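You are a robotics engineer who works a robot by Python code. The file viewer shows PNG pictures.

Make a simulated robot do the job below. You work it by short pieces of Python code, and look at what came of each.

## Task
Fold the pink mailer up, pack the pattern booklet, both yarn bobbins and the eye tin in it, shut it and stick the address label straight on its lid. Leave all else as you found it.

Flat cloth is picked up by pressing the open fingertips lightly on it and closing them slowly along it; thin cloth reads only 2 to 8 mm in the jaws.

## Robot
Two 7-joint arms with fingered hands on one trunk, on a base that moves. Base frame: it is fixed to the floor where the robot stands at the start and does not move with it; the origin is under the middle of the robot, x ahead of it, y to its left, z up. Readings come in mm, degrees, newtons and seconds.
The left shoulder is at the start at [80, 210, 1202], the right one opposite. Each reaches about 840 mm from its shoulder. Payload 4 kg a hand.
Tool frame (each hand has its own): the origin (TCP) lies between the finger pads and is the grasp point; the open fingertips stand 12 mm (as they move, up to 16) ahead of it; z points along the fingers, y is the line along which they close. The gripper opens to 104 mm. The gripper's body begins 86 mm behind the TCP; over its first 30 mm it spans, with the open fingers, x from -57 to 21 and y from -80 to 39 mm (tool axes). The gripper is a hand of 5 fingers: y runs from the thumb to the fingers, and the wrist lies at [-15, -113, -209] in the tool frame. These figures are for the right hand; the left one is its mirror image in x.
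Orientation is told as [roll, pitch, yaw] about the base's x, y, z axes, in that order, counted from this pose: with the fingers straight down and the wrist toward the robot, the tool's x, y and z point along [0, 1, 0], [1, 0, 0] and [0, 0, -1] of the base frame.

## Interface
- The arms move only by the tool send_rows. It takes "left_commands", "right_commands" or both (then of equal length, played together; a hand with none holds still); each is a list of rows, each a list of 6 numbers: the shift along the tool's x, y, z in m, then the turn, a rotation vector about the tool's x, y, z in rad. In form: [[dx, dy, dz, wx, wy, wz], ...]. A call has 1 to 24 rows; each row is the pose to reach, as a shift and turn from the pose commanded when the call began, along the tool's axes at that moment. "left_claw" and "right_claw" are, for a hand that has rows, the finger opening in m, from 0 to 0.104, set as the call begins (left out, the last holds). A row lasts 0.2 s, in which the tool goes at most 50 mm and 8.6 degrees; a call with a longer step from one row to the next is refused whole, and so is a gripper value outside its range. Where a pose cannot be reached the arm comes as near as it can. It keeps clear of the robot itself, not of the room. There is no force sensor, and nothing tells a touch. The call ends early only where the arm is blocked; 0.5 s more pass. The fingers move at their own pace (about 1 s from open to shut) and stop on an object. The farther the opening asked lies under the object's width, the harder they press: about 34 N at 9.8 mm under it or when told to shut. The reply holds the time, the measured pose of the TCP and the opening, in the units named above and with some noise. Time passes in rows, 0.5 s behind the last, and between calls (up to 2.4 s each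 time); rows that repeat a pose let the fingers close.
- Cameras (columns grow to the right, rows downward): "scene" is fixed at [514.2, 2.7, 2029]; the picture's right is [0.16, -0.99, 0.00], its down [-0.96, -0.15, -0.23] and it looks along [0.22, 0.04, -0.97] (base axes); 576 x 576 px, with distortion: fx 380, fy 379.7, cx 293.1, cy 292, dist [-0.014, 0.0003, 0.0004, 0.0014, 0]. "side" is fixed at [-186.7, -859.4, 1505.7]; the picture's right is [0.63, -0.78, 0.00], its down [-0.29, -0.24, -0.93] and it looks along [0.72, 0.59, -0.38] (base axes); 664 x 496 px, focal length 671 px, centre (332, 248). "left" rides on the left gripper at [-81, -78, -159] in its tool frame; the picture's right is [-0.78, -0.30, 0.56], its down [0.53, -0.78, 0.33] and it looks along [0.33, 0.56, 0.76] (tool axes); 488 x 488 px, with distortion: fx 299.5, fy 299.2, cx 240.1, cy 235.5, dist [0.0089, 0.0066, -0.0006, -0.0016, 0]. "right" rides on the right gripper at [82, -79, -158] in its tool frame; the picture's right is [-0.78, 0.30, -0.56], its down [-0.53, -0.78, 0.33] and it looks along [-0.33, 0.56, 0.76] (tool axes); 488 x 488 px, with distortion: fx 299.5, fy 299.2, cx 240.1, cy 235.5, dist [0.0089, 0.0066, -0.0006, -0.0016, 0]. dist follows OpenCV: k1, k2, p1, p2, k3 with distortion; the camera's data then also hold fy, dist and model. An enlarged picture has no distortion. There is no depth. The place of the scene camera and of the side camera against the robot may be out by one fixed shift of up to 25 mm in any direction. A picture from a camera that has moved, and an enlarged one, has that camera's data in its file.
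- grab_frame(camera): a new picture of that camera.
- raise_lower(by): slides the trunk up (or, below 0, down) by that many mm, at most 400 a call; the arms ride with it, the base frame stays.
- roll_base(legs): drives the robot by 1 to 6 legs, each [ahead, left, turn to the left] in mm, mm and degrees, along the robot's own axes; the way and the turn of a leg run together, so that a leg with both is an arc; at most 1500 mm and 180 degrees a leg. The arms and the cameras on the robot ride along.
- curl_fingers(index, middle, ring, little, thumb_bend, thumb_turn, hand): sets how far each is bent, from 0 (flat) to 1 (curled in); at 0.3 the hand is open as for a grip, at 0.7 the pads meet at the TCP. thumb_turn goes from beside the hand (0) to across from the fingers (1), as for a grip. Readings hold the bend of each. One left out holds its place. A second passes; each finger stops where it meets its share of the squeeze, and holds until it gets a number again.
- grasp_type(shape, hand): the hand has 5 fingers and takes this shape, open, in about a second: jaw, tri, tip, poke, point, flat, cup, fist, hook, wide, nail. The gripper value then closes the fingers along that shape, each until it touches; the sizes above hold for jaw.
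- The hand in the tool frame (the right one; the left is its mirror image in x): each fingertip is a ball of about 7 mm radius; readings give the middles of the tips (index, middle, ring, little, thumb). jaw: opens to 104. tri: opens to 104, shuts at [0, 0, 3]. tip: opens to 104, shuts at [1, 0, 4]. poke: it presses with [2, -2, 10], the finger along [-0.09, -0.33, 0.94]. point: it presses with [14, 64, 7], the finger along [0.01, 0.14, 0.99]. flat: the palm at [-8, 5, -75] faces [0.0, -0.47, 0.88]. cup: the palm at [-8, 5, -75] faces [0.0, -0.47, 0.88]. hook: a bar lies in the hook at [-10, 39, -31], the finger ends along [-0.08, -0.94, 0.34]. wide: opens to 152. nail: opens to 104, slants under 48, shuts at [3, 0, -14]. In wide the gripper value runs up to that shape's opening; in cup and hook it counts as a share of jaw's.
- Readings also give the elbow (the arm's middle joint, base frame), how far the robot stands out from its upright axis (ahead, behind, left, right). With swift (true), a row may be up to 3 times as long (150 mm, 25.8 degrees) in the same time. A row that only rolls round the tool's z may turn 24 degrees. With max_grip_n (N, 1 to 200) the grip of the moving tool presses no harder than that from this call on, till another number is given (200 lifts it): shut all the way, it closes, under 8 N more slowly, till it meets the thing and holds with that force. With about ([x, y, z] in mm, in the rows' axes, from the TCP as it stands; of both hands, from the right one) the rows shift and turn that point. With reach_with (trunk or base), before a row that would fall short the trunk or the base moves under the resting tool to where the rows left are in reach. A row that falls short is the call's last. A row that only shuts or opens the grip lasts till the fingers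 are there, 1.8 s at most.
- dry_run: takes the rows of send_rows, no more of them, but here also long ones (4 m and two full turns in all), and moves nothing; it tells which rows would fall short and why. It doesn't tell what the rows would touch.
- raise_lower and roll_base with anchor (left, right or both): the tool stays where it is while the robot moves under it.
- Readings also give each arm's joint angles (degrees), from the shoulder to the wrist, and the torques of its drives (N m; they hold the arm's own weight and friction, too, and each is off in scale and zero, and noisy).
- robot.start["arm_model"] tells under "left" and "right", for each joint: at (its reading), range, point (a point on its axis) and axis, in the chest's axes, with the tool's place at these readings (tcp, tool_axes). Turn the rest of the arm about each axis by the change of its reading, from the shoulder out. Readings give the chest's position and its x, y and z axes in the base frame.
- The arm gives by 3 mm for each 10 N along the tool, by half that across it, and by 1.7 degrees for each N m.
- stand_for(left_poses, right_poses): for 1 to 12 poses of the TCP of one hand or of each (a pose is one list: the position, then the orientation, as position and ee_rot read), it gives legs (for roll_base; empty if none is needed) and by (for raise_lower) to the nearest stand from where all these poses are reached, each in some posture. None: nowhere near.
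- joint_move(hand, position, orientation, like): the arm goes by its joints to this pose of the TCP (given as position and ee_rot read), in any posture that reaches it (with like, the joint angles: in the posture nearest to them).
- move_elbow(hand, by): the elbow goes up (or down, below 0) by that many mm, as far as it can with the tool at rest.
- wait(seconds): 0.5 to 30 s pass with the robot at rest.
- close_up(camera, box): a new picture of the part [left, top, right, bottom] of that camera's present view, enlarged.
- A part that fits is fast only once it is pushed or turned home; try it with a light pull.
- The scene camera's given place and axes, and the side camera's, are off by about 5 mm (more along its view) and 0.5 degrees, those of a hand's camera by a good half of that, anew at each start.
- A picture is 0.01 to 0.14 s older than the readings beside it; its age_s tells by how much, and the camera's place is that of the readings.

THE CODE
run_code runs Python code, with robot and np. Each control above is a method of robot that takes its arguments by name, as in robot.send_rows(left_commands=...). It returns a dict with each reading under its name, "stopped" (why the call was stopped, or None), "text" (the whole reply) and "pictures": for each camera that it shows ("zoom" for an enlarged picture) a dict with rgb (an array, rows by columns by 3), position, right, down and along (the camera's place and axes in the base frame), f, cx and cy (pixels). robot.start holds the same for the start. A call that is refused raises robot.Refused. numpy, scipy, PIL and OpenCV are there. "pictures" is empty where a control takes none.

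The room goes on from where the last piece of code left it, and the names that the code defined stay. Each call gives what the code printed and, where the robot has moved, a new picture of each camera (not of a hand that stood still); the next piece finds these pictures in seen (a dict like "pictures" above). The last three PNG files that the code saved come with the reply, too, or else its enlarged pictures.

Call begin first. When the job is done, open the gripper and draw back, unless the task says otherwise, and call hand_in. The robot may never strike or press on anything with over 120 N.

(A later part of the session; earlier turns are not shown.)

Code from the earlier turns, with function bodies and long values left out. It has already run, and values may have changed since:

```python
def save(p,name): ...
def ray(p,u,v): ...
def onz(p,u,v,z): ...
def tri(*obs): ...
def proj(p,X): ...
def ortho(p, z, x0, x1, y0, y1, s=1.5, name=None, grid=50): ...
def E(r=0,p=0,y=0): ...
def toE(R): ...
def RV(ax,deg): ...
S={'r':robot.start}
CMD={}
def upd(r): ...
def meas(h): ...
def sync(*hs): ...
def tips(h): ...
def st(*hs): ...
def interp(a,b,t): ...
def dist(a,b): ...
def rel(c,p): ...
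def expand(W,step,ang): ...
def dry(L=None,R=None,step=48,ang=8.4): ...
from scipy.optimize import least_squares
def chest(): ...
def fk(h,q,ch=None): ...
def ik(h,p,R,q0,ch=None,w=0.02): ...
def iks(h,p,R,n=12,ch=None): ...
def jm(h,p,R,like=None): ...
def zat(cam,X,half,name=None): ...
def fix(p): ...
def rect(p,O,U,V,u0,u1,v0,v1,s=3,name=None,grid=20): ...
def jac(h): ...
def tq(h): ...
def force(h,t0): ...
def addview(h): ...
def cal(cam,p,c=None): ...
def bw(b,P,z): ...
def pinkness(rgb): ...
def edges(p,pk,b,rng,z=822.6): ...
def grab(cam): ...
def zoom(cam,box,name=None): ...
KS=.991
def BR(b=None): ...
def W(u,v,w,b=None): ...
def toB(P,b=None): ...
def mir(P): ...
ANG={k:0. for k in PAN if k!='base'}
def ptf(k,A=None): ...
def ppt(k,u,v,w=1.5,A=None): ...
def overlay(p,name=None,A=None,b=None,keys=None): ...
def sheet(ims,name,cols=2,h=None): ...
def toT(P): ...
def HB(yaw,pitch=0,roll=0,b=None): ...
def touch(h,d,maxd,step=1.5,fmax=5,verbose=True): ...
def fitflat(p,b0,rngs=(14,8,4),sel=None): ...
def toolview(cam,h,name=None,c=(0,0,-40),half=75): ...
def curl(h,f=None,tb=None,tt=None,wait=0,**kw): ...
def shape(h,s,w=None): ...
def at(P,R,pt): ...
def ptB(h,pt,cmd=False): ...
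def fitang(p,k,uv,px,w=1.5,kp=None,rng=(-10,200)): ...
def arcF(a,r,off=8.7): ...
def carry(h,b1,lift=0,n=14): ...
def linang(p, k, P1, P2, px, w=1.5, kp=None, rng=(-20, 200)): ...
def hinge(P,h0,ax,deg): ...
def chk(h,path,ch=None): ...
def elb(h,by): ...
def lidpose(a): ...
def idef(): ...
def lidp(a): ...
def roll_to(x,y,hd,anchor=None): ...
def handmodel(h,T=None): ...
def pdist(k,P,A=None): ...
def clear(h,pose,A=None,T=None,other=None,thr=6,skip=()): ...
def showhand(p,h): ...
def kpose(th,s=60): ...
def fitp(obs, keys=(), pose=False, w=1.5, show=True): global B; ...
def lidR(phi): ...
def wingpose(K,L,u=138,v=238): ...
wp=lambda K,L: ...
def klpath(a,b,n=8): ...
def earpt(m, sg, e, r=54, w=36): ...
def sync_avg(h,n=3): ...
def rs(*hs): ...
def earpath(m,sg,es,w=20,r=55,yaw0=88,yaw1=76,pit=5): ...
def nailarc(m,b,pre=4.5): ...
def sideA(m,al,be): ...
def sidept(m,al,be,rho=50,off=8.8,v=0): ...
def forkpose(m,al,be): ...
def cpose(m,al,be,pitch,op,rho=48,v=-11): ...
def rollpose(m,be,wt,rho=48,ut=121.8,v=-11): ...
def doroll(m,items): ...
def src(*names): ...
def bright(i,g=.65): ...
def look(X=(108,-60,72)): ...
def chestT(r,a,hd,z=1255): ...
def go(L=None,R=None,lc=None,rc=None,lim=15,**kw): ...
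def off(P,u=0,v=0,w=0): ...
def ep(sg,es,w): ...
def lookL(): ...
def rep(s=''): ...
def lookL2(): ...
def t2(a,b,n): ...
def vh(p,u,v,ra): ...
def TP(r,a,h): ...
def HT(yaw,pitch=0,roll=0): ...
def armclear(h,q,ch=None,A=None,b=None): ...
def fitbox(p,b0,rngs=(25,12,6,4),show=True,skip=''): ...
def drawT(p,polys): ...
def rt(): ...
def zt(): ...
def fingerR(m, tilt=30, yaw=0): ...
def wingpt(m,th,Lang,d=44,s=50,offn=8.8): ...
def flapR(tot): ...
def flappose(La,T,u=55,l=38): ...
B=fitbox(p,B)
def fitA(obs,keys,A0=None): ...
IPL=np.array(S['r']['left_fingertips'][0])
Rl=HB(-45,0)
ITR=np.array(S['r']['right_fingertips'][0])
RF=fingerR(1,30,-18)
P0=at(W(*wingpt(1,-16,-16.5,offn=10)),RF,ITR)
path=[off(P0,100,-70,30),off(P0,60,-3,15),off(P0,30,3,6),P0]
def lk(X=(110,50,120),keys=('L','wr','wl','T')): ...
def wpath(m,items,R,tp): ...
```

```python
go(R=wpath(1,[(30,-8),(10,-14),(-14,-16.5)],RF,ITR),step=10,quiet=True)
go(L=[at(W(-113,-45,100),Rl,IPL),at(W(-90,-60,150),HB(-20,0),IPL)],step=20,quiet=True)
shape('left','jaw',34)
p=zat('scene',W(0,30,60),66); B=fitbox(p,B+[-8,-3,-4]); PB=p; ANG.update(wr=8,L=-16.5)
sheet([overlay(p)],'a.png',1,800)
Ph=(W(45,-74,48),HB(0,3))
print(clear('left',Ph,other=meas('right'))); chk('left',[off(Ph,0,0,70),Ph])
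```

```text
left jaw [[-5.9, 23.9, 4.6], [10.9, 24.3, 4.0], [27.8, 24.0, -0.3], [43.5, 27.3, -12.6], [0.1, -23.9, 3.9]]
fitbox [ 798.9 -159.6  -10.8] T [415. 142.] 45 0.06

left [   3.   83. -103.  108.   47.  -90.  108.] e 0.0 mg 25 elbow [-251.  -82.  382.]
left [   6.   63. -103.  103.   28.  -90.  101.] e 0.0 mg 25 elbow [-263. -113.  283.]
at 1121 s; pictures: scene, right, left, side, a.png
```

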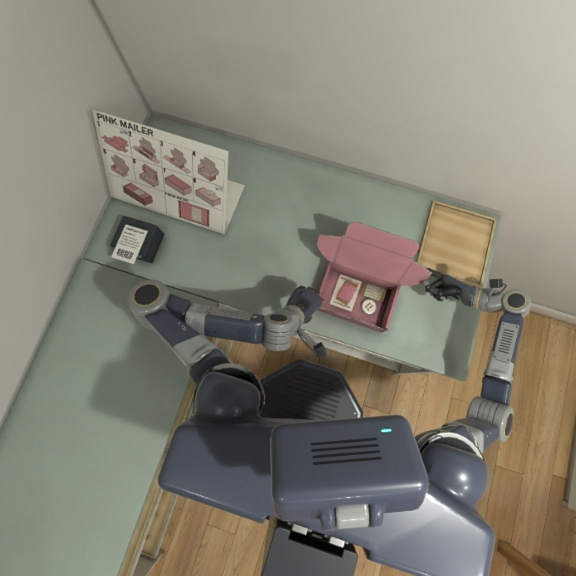

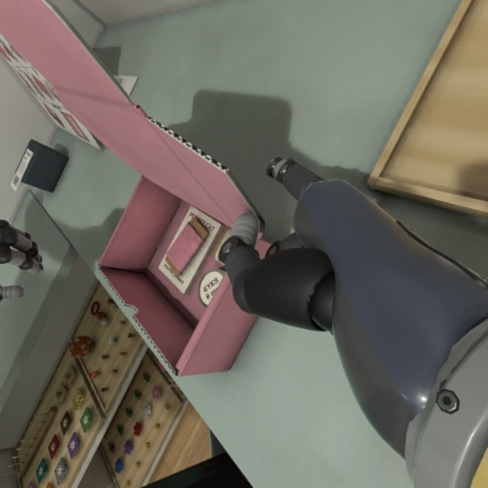

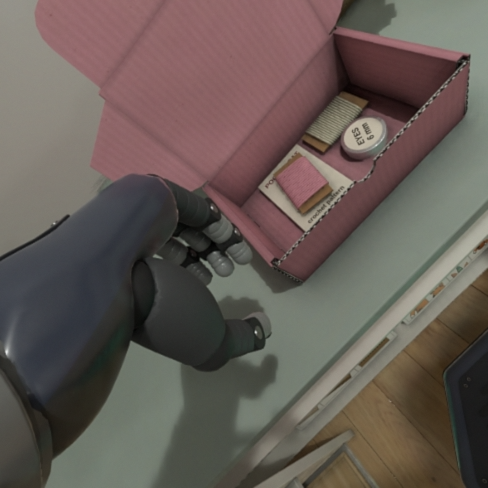

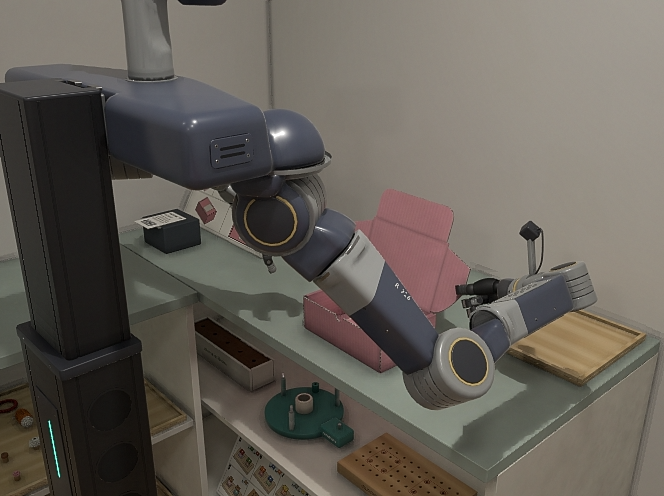

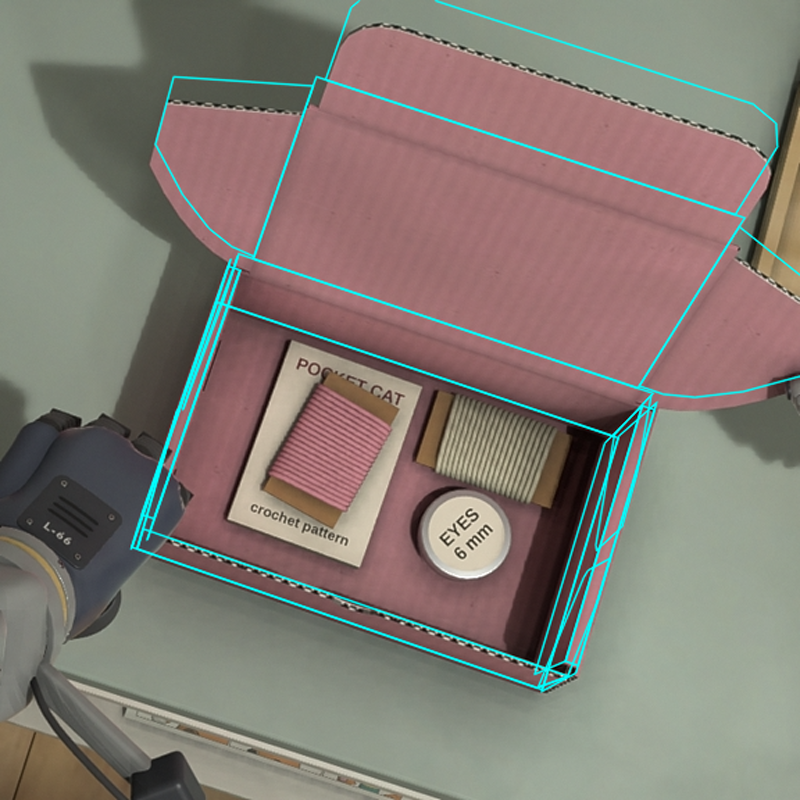

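```python
k=576/800
ANG.update(fitA([(PB,'K',111.5,146,(651*k,404*k)),(PB,'L',-103.5,286.5,(309*k,107*k)),(PB,'L',103.5,286.5,(739*k,247*k)),(PB,'wl',-168,257,(169*k,101*k)),(PB,'wl',-168,207,(150*k,163*k)),(PB,'F',111.5,-146.5,(572*k,673*k))],['K','L','wl','F']))
Ph=(W(45,-74.5,48),HB(-3,-3))
go(L=[off(Ph,-50,0,95),off(Ph,0,0,70)],step=25,quiet=True); rs('left')
go(L=Ph,step=15,quiet=True)
go(lc=0,max_grip_n=28,hold=5); print(toB(tips('left')).round(1).tolist())
go(L=off(Ph,0,0,-4.5),step=2,hold=1)
p=zat('scene',W(0,30,60),66); b=fitbox(p,B,(8,4))
sheet([overlay(p),grab('left')['rgb']],'a.png',2,600)
```

```text
{'K': 90.7, 'L': -16.9, 'wl': 0.7, 'F': 88.3} [-1.4 -0.2 -2.2 -1.6 -1.5  0.2 -3.8 -0.1 -1.4 -0.7 -2.4 -0.3]
left pos [ 717.9 -190.4  935.9] rot [  0.2  -2.9 -13.8] err [ 0.6 -0.6 -1.8] aerr [0.2 0.  0. ] w 32.5 q [   5.   61.  -92.  112.   22. -103.   92.]
left pos [ 717.3 -190.7  869.1] rot [  0.2  -2.9 -13.8] err [ 0.  -0.9  1.4] aerr [0.2 0.  0. ] w 0.1 q [   8.   55. -102.  106.   14.  -94.   95.]
[[52.9, -67.7, 45.8], [35.0, -69.3, 44.9], [19.6, -72.1, 50.6], [3.7, -72.0, 61.9], [47.5, -79.9, 47.3]]
left pos [ 716.9 -189.8  867. ] rot [  0.1  -3.1 -13.9] err [-0.4 -0.   3.8] aerr [ 0.1 -0.1 -0.1] w 0.1 q [   8.   55. -102.  105.   13.  -94.   95.]
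fitbox [ 799.3 -151.5   -5.2] T [407. 141.] 22 1.27
at 1129 s; pictures: scene, left, side, a.png
```

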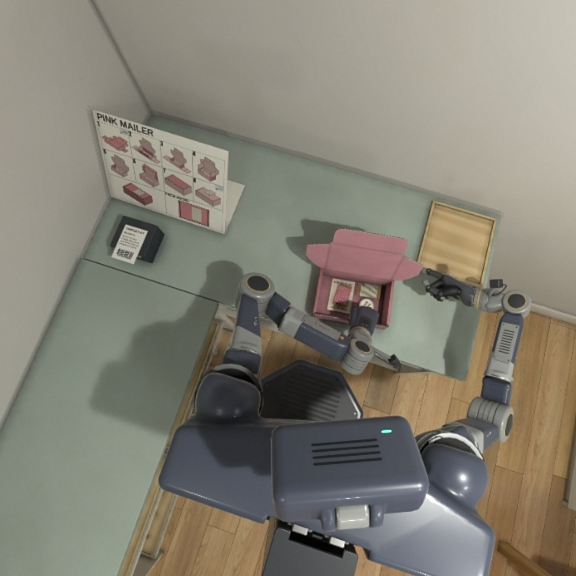

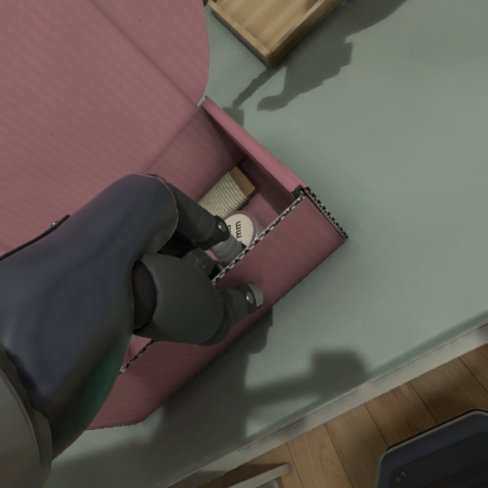

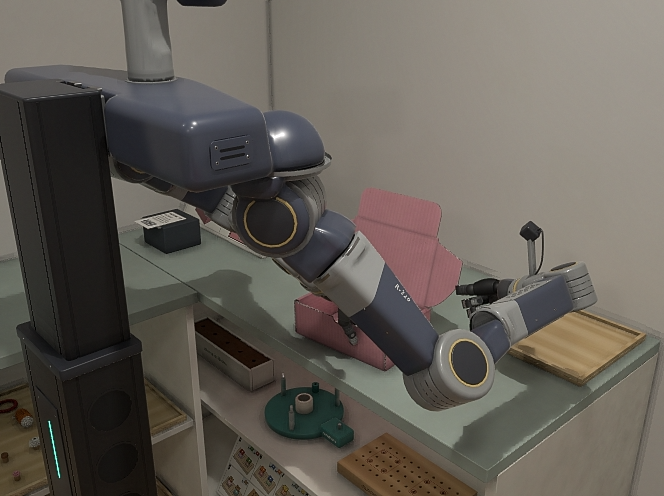

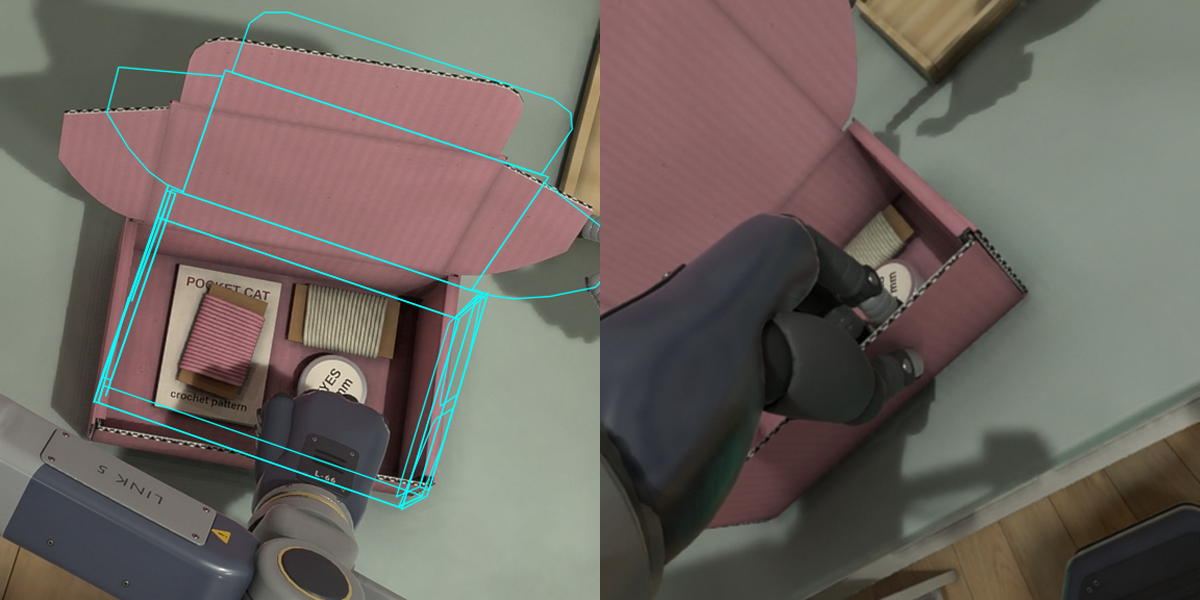

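```python
k=576/600
B=B+[-6,14,9]
fitp([(p,'K',(111.5,146),np.array([457,275])*k),(p,'K',(-111.5,146),np.array([133,218])*k),(p,'L',(-103.5,286.5),np.array([172,101])*k),(p,'L',(103.5,286.5),np.array([505,157])*k),(p,'wl',(-168,257),np.array([65,113])*k),(p,'wl',(-168,207),np.array([58,156])*k),(p,'F',(-111.5,-146.5),np.array([95,424])*k),(p,'F',(111.5,-146.5),np.array([429,486])*k)],['K','L'],pose=True)
b=fitbox(p,B,(4,3))
sheet([overlay(p),overlay(p,b=b),overlay(grab('left')),overlay(grab('right'))],'a.png',2,600)
```

```text
{'K': 90.5, 'L': -15.7} [ 790.2 -149.4   -1.6] res [-2.1 -0.2 -0.6  0.4 -0.  -0.2  1.6  1.3 -0.5 -1.2  0.3 -0.2  1.8  1.3 -0.5 -1. ]
fitbox [ 791.8 -149.    -1.3] T [406. 133.] 41 0.26
at 1129 s; pictures: a.png
```

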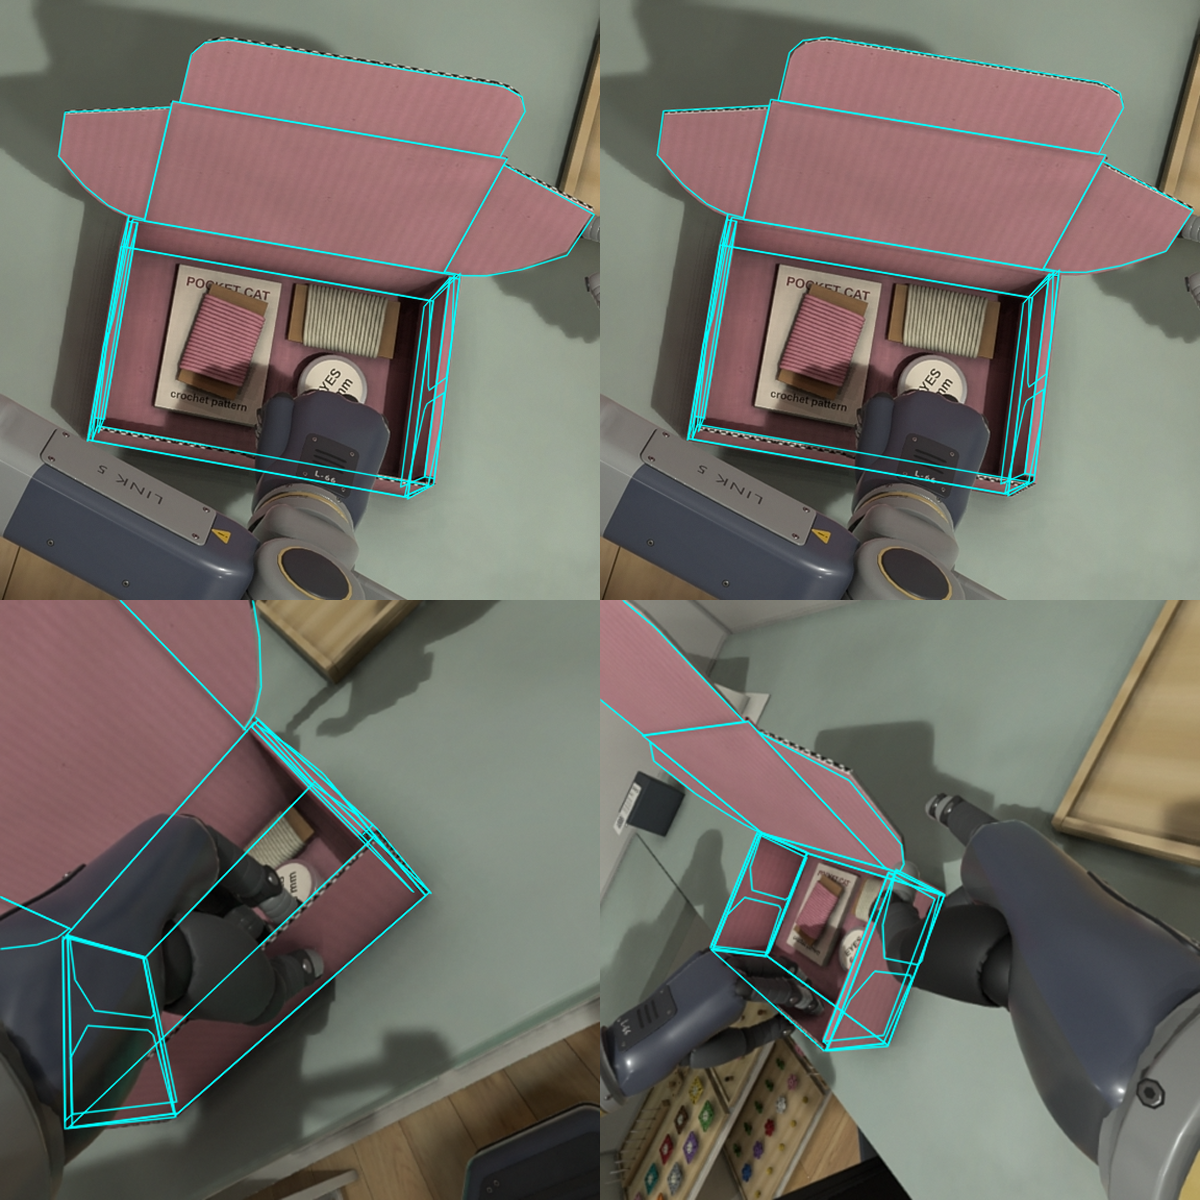

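```python
B=np.array([791.3,-149.2,-1.4]); ANG.update(K=90.5,L=-16,F=86)
RF=fingerR(1,30,-20)
go(R=[at(W(*wingpt(1,-12,-16,offn=10)),RF,ITR)],step=10,quiet=True)
go(R=wpath(1,[(0,-16),(10,-14),(20,-11),(30,-8),(40,-6),(50,-5)],RF,ITR),step=7)
print(toB(tips('right'))[0])
ANG.update(wr=50,L=-5); lk(keys=('L','wr','wl','T','F','K'))
```

```text
right pos [ 745.8 -312.1  964.5] rot [69.7 22.6 24.3] err [ 1.4 -0.1 -1.3] aerr [-0.  -0.  -0.5] w 55.5 q [ 61.  44. -63.  76. 100. -96.  14.]
[141.4  60.1 126.8]
at 1133 s; pictures: scene, right, side, a.png
```

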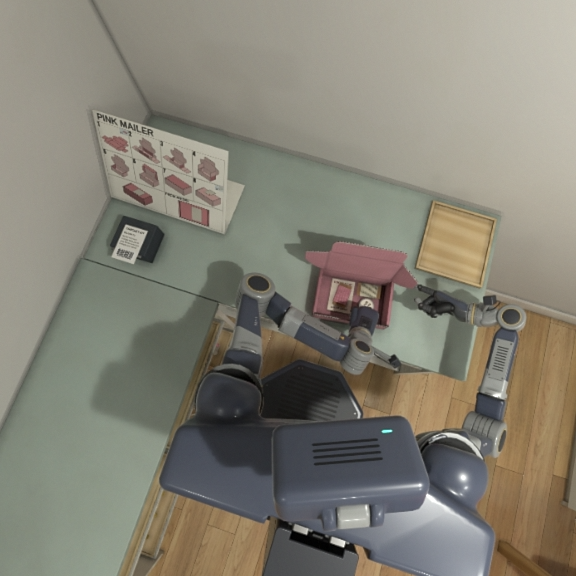

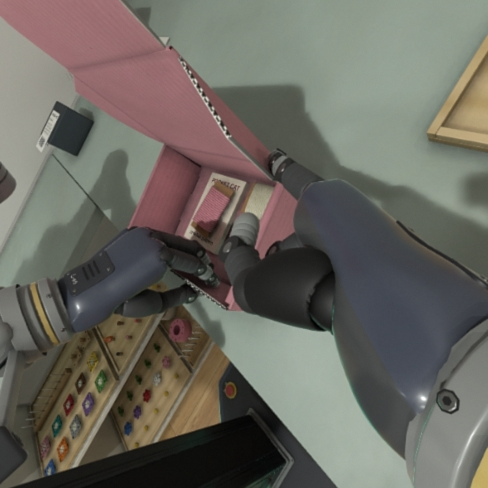

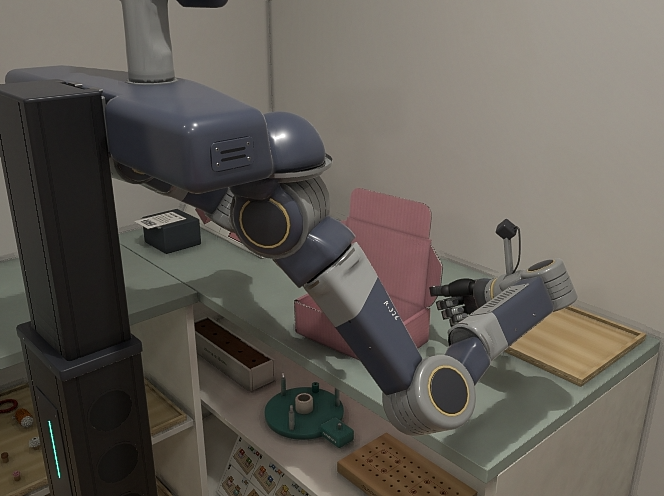

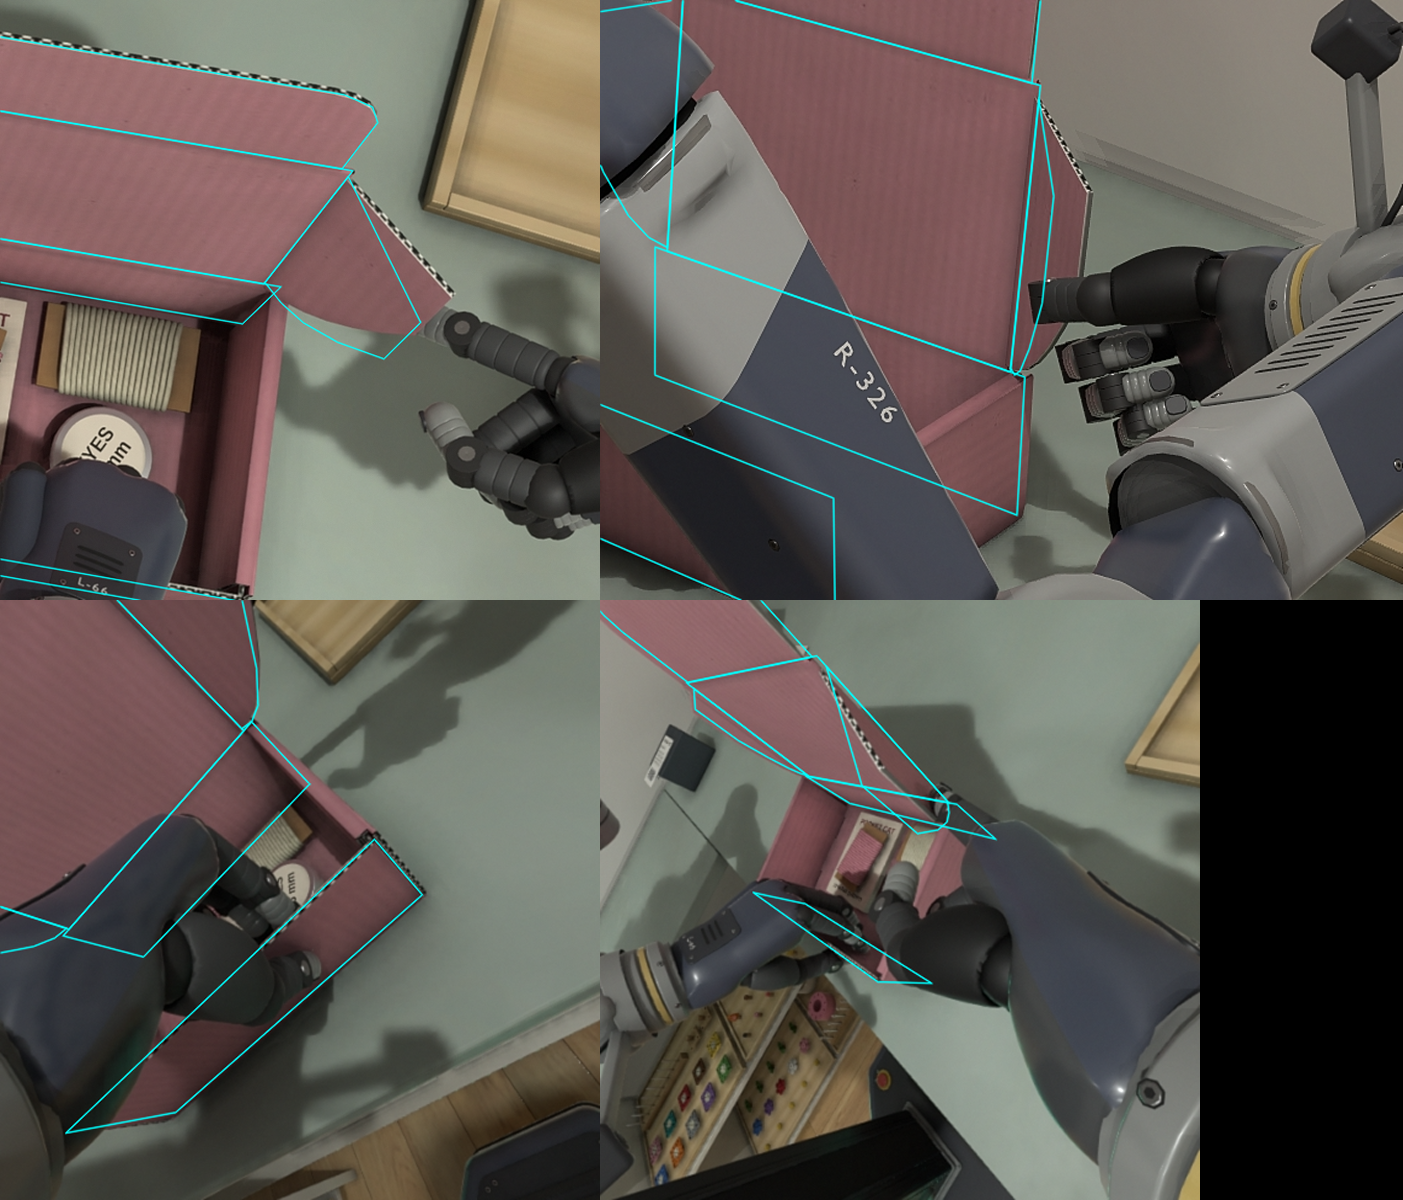

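```python
go(R=wpath(1,[(60,-6),(70,-8),(80,-10),(90,-13)],RF,ITR),step=6)
print(toB(tips('right'))[0],wingpt(1,90,-13))
ANG.update(wr=90,L=-13); lk(keys=('L','wr','T'))
```

```text
right pos [ 738.2 -285.4  972.6] rot [69.6 22.6 24.2] err [1.2 0.2 0.5] aerr [-0.1 -0.1 -0.5] w 51.0 q [ 62.  42. -65.  82.  99. -93.  18.]
[112.6  43.3 131. ] [111.4  39.1 132.7]
at 1136 s; pictures: scene, right, side, a.png
```

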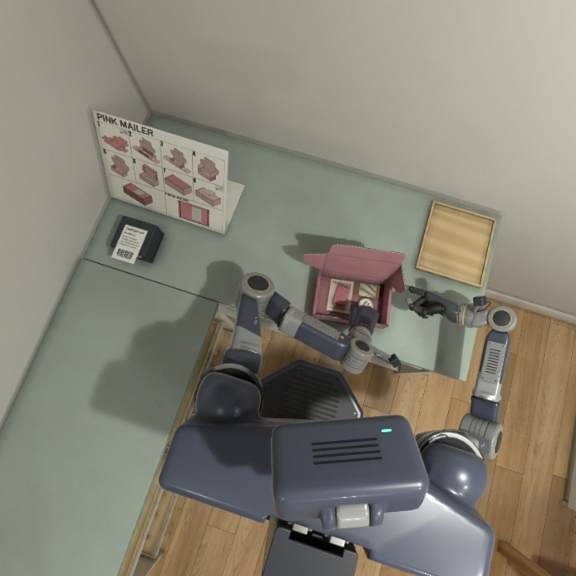

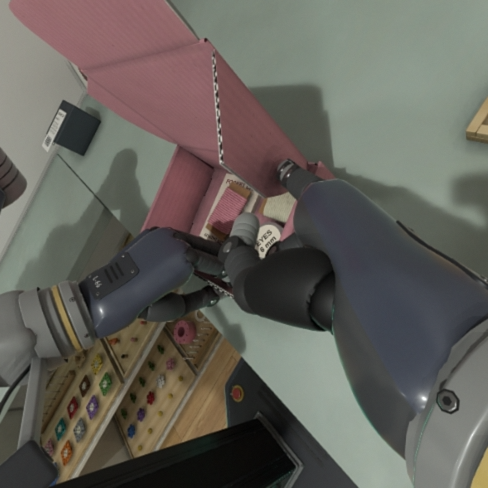

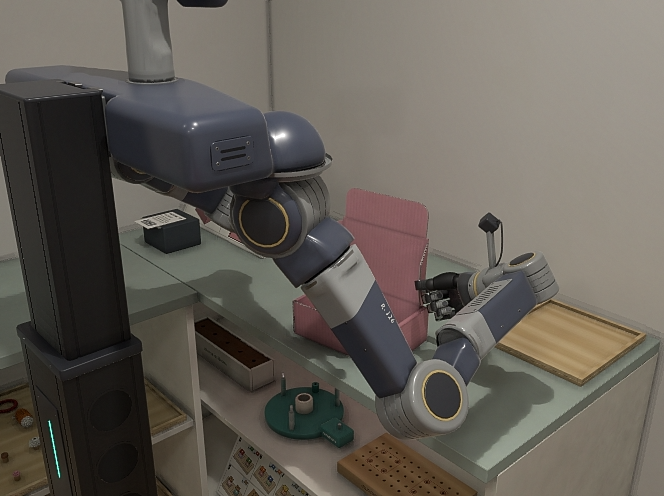

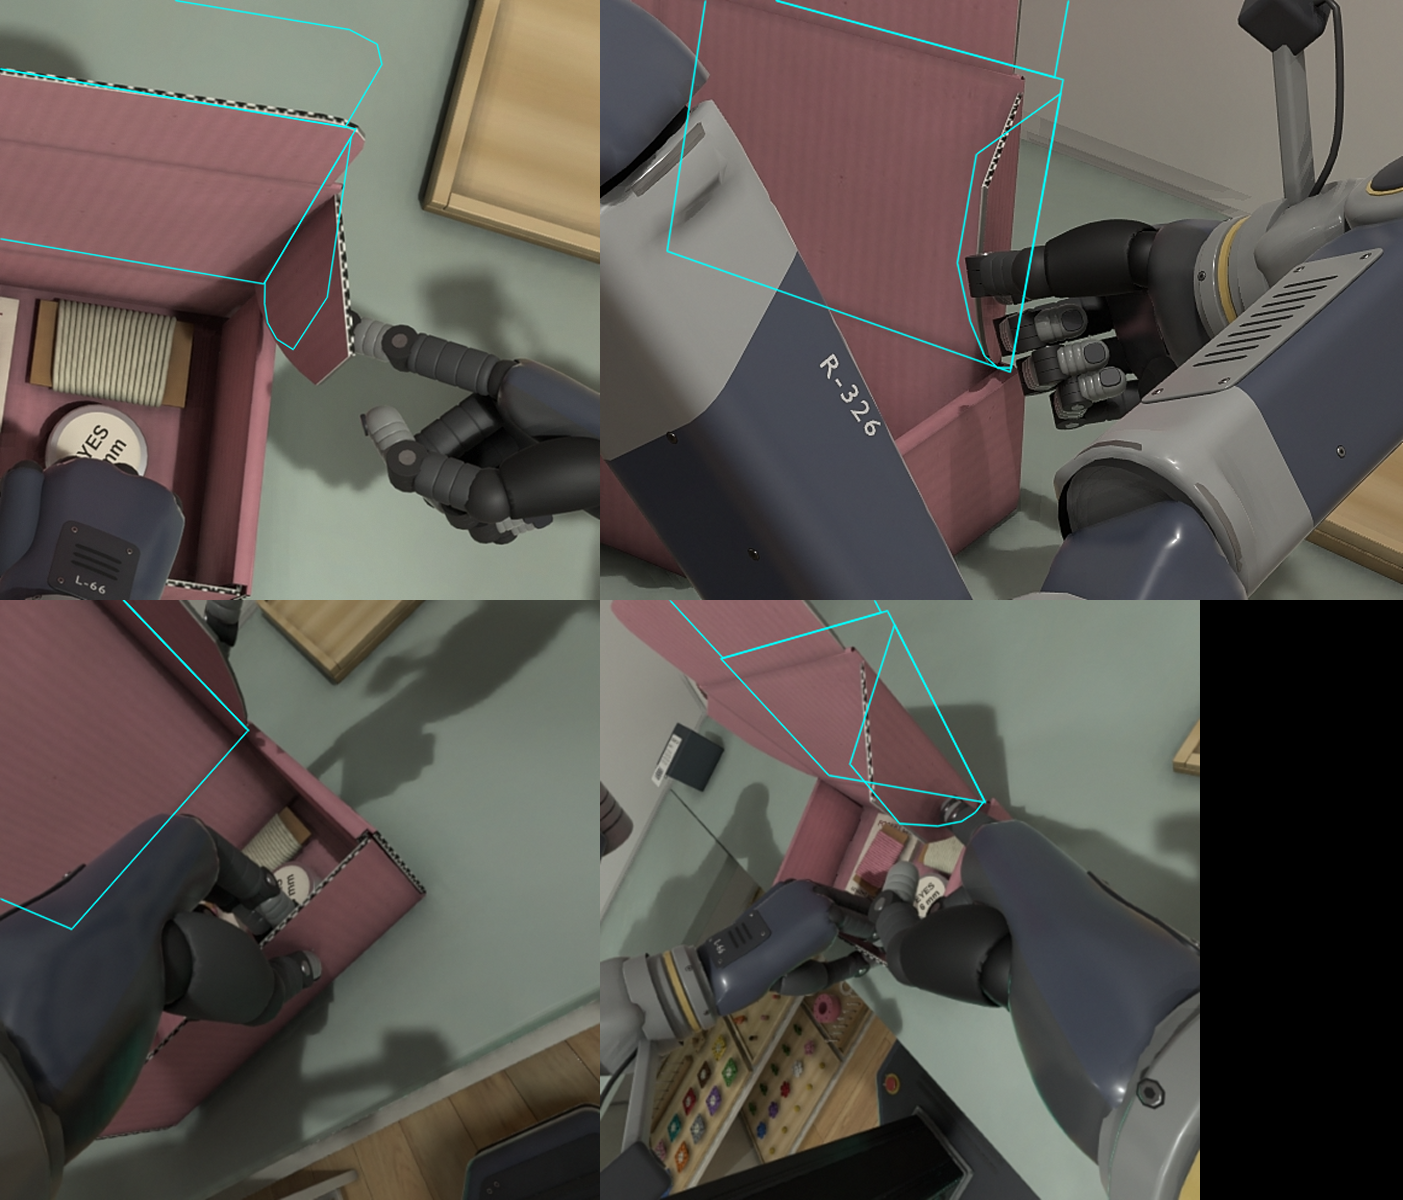

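```python
ps,pd,pl,pr=S['pics']; k=576/600; kr=488/600; kd=496/600
def obs(s=None,d=None,l=None,r=None,key=None,uv=None):
    o=[]
    if s: o.append((S['pics'][0],key,uv,np.array(s)*576/600))
    if d: o.append((S['pics'][1],key,uv,(np.array(d)-[600,0])*496/600))
    if l: o.append((S['pics'][2],key,uv,(np.array(l)-[0,600])*488/600))
    if r: o.append((S['pics'][3],key,uv,(np.array(r)-[600,600])*488/600))
    return o
fitp(obs(s=(342,186),d=(1023,77),r=(853,649),key='L',uv=(103.5,286.5))+obs(s=(351,355),d=(987,187),r=(872,800),key='wr',uv=(168,257))+obs(s=(316,385),key='wr',uv=(168,207))+obs(s=(246,594),l=(371,838),key='F',uv=(111.5,-146.5))+obs(l=(422,894),key='F',uv=(111.5,-72.5))+obs(s=(277,286),key='K',uv=(111.5,146)),['L','wr'],pose=True)
def inwing(m,h):
    k='wr' if m==1 else 'wl'; R,t=ptf(k); Q=(toB(tips(h))[0]-t)@R; return np.array([abs(Q[0])-102.6,Q[1]-146*KS,Q[2]-1.5]).round(1)
print(inwing(1,'right'))
```

```text
{'L': -1.2, 'wr': 74.0} [ 792.  -147.1   -0.4] res [ 0.3 -1.8  1.7  7.8  1.5  7.1  0.5 -2.4 -5.6  9.1 -3.4 10.   2.4 -4.5 -4.6  1.   4.  -0.1  1.1 -0.1 -3.2 -6.2]
[33.7 56.3 -3.8]
at 1136 s; pictures: none, as the robot has not moved
```

```python
go(R=[at(W(*wingpt(1,th,La,d=d,s=52)),RF,ITR) for th,La,d in ((92,-3,38),(100,-4,40),(110,-6,41),(121,-9,42))],step=5,hold=1)
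print(toB(tips('right'))[0],wingpt(1,121,-9,42,52))
ANG.update(wr=118,L=-8); lk(keys=('L','wr','T','or'))
```

```text
right pos [ 740.3 -259.5  971. ] rot [69.7 22.7 24.5] err [ 0.7  0.4 -0.2] aerr [-0.1  0.1 -0.3] w 50.6 q [ 60.  40. -66.  85.  98. -91.  20.]
[ 92.7  38.8 124.3] [ 88.5  38.8 131.8]
at 1139 s; pictures: scene, right, side, a.png
```

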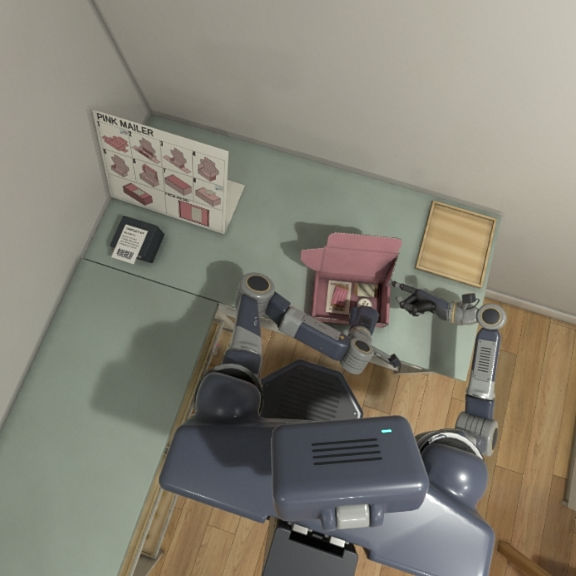

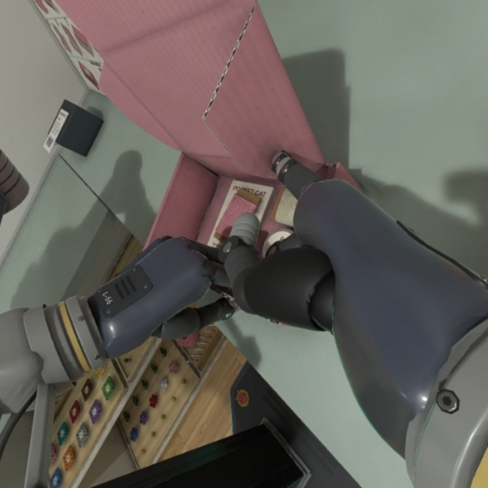

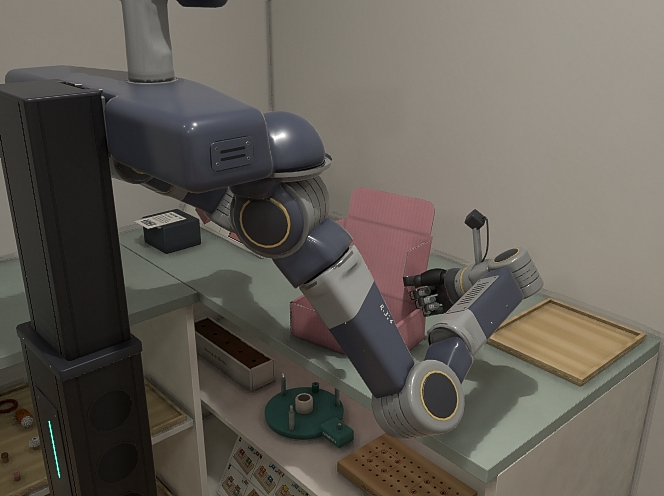

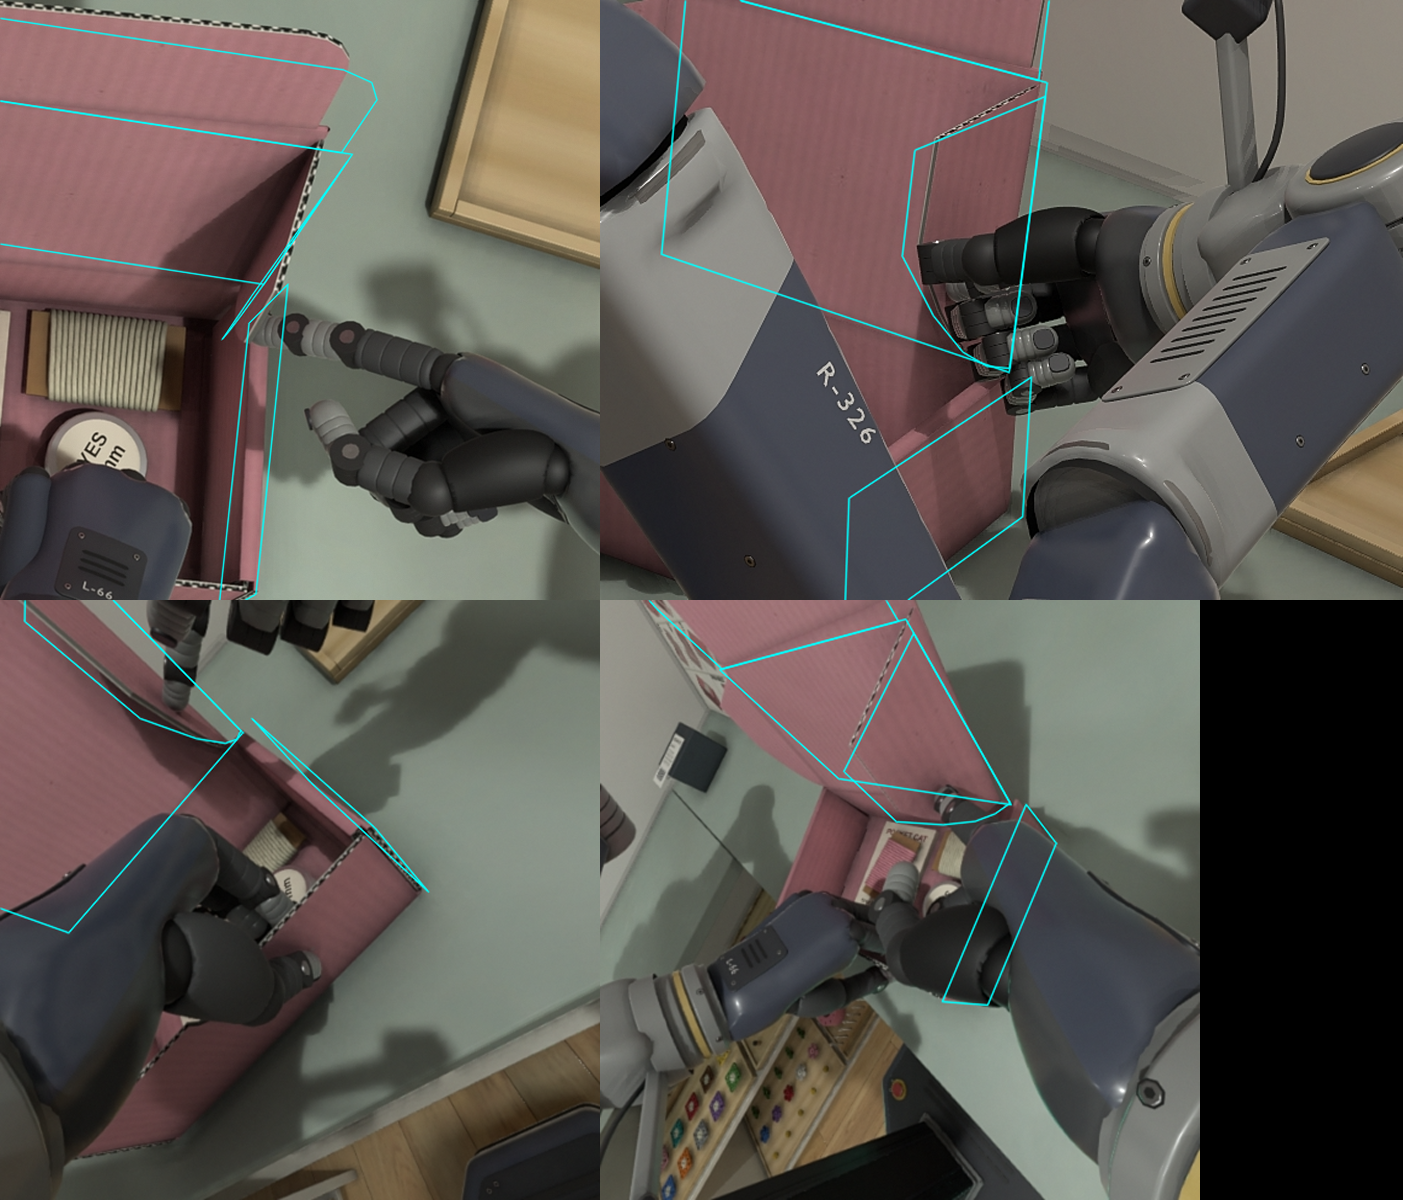

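```python
def fit6(ob,keys,b0=None):
    b0=np.array(B if b0 is None else b0,float); x0=np.r_[[ANG[k] for k in keys],b0,0,0,0]; n=len(keys)
    def Wf(P,x): return W(*(RV([1,0,0],x[n+4])@RV([0,1,0],x[n+5])@P+[0,0,x[n+3]]),x[n:n+3])
    def f(x):
        A={**ANG,**dict(zip(keys,x))}
        return np.r_[np.concatenate([proj(p,Wf(ppt(k,*uv,1.5,A),x))-px for p,k,uv,px in ob]),(x-x0)*np.r_[[.01]*(n+3),.1,.2,.2]]
    s=least_squares(f,x0,loss='soft_l1',f_scale=2)
    print(dict(zip(keys,s.x[:n].round(1).tolist())),s.x[n:].round(1),'res',s.fun[:-len(x0)].round(0)); return s.x
ob=obs(s=(329,129),d=(1041,72),r=(916,600),key='L',uv=(103.5,286.5))+obs(s=(281,293),d=(935,140),r=(851,746),key='wr',uv=(168,257))+obs(s=(245,344),key='wr',uv=(168,207))+obs(s=(250,590),l=(366,831),key='F',uv=(111.5,-146.5))+obs(l=(417,893),key='F',uv=(111.5,-72.5))+obs(l=(238,735),key='K',uv=(111.5,146))+obs(l=(65,1150),key='F',uv=(-111.5,-146.5))[:0]+obs(r=(722,668),key='L',uv=(-103.5,286.5))+obs(l=(180,1137),key='F',uv=(-111.5,-72.5))
x=fit6(ob,['L','wr','F'])
```

```text
{'L': -13.2, 'wr': 103.0, 'F': 90.5} [ 785.1 -142.6    2.8    1.2   -0.1    0.1] res [  1.  -3.   0.   1. -12.   2.  -2.  -4.   2.   1.  -1.  12.   3.  -2.  -1.   0.  -0.  -0.   4.   1.   3.  -2.  -5.   3.  -1.  -1.]
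at 1139 s; pictures: none, as the robot has not moved
```

```python
st('left'); go(L=off(CMD['left'],0,0,-4),step=2,hold=1,lc=0,max_grip_n=36)
B=x[3:6].copy(); ANG.update(L=-13,wr=103,F=90); print(inwing(1,'right'),toB(tips('right'))[0],ptB('right',ITR,True))
go(R=[at(W(*wingpt(1,th,La,d=d,s=50)),RF,ITR) for th,La,d in ((114,-14,45),(121,-16,45),(128,-18,45))],step=5,hold=1)
ANG.update(wr=122,L=-17); lk(keys=('L','wr','T','or'))
```

```text
left pos [ 718.4 -191.1  868. ] rot [  0.1  -3.3 -13.6] err [ 1.1 -1.3  4.8] aerr [ 0.  -0.3  0.2] w 0.1 q [   8.   55. -102.  105.   13.  -94.   95.]
left pos [ 718.4 -191.2  867.6] rot [  0.   -3.4 -13.6] err [ 1.1 -1.4  8.4] aerr [-0.1 -0.4  0.2] w 0.1 q [   8.   55. -102.  105.   13.  -94.   95.]
[34.2 63.   1. ] [ 93.9  52.5 143. ] [ 95.3  40.7 131.8]
right pos [ 745.5 -245.3  974.3] rot [69.7 22.5 24.5] err [-0.1  0.9  0.6] aerr [ 0.  -0.1 -0.3] w 51.1 q [ 58.  40. -66.  85.  97. -89.  21.]
at 1142 s; pictures: scene, right, side, a.png
```

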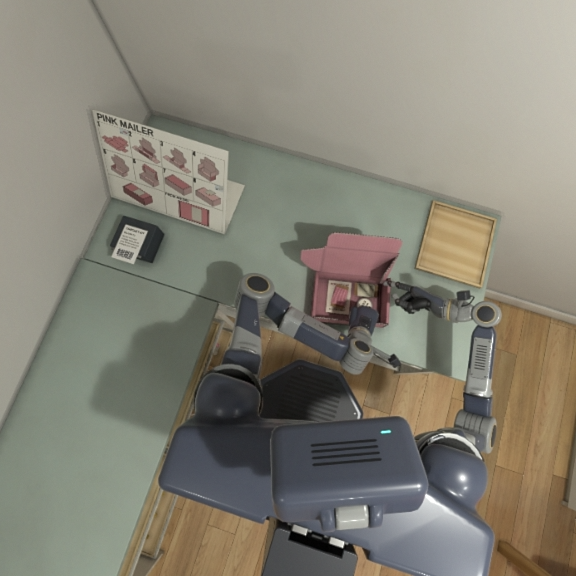

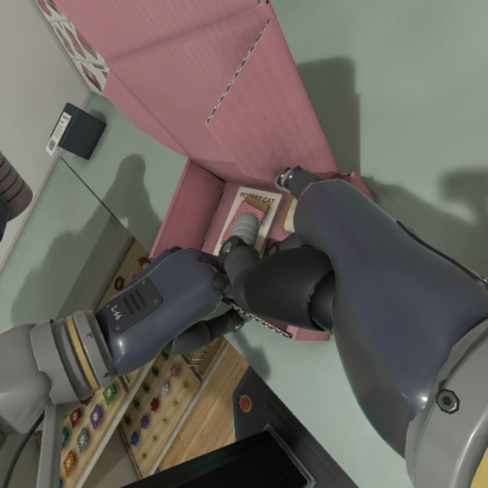

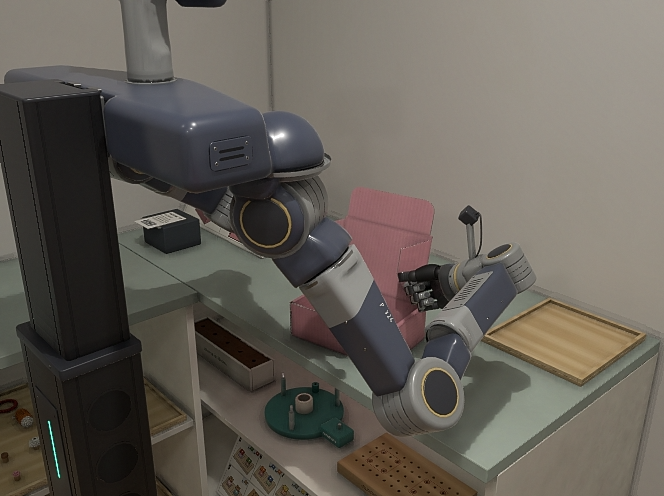

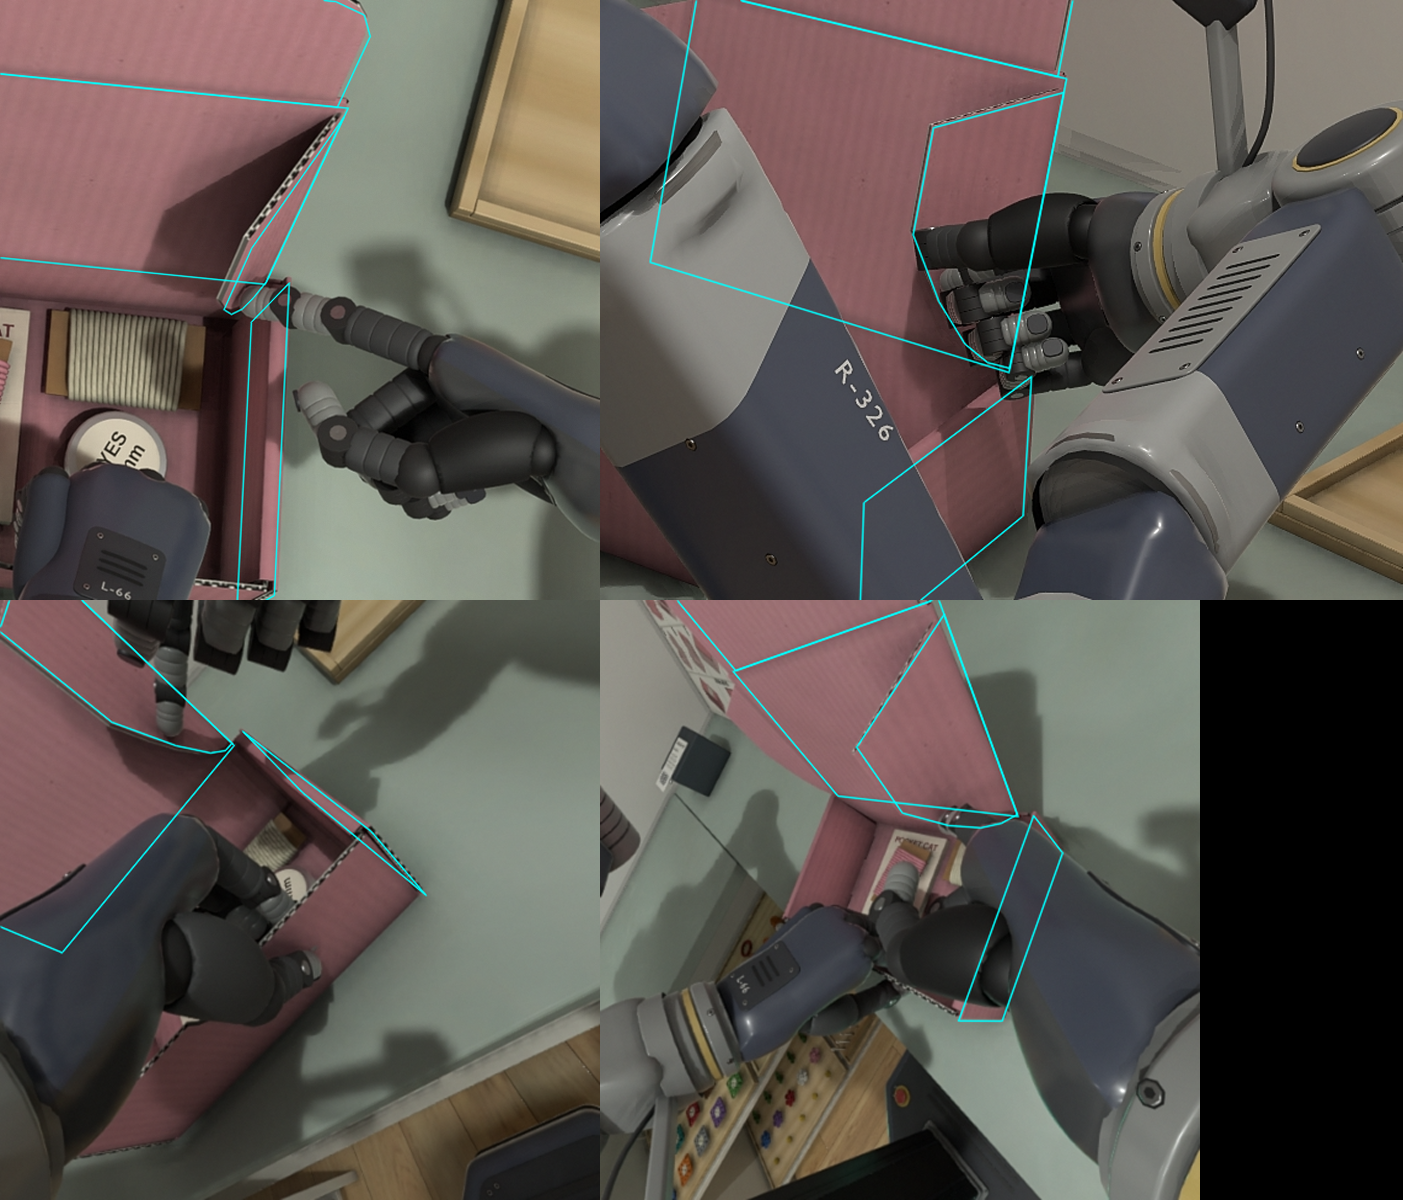

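```python
go(R=[at(W(*wingpt(1,th,-15,d=44,s=50)),RF,ITR) for th in (112,98,84,70)]+[at(W(165,40,135),RF,ITR)],step=9,hold=1,quiet=True)
ANG.update(wr=84,L=-14); lk(keys=('L','wr','T','or'))
```

```text
at 1145 s; pictures: scene, right, side, a.png
```

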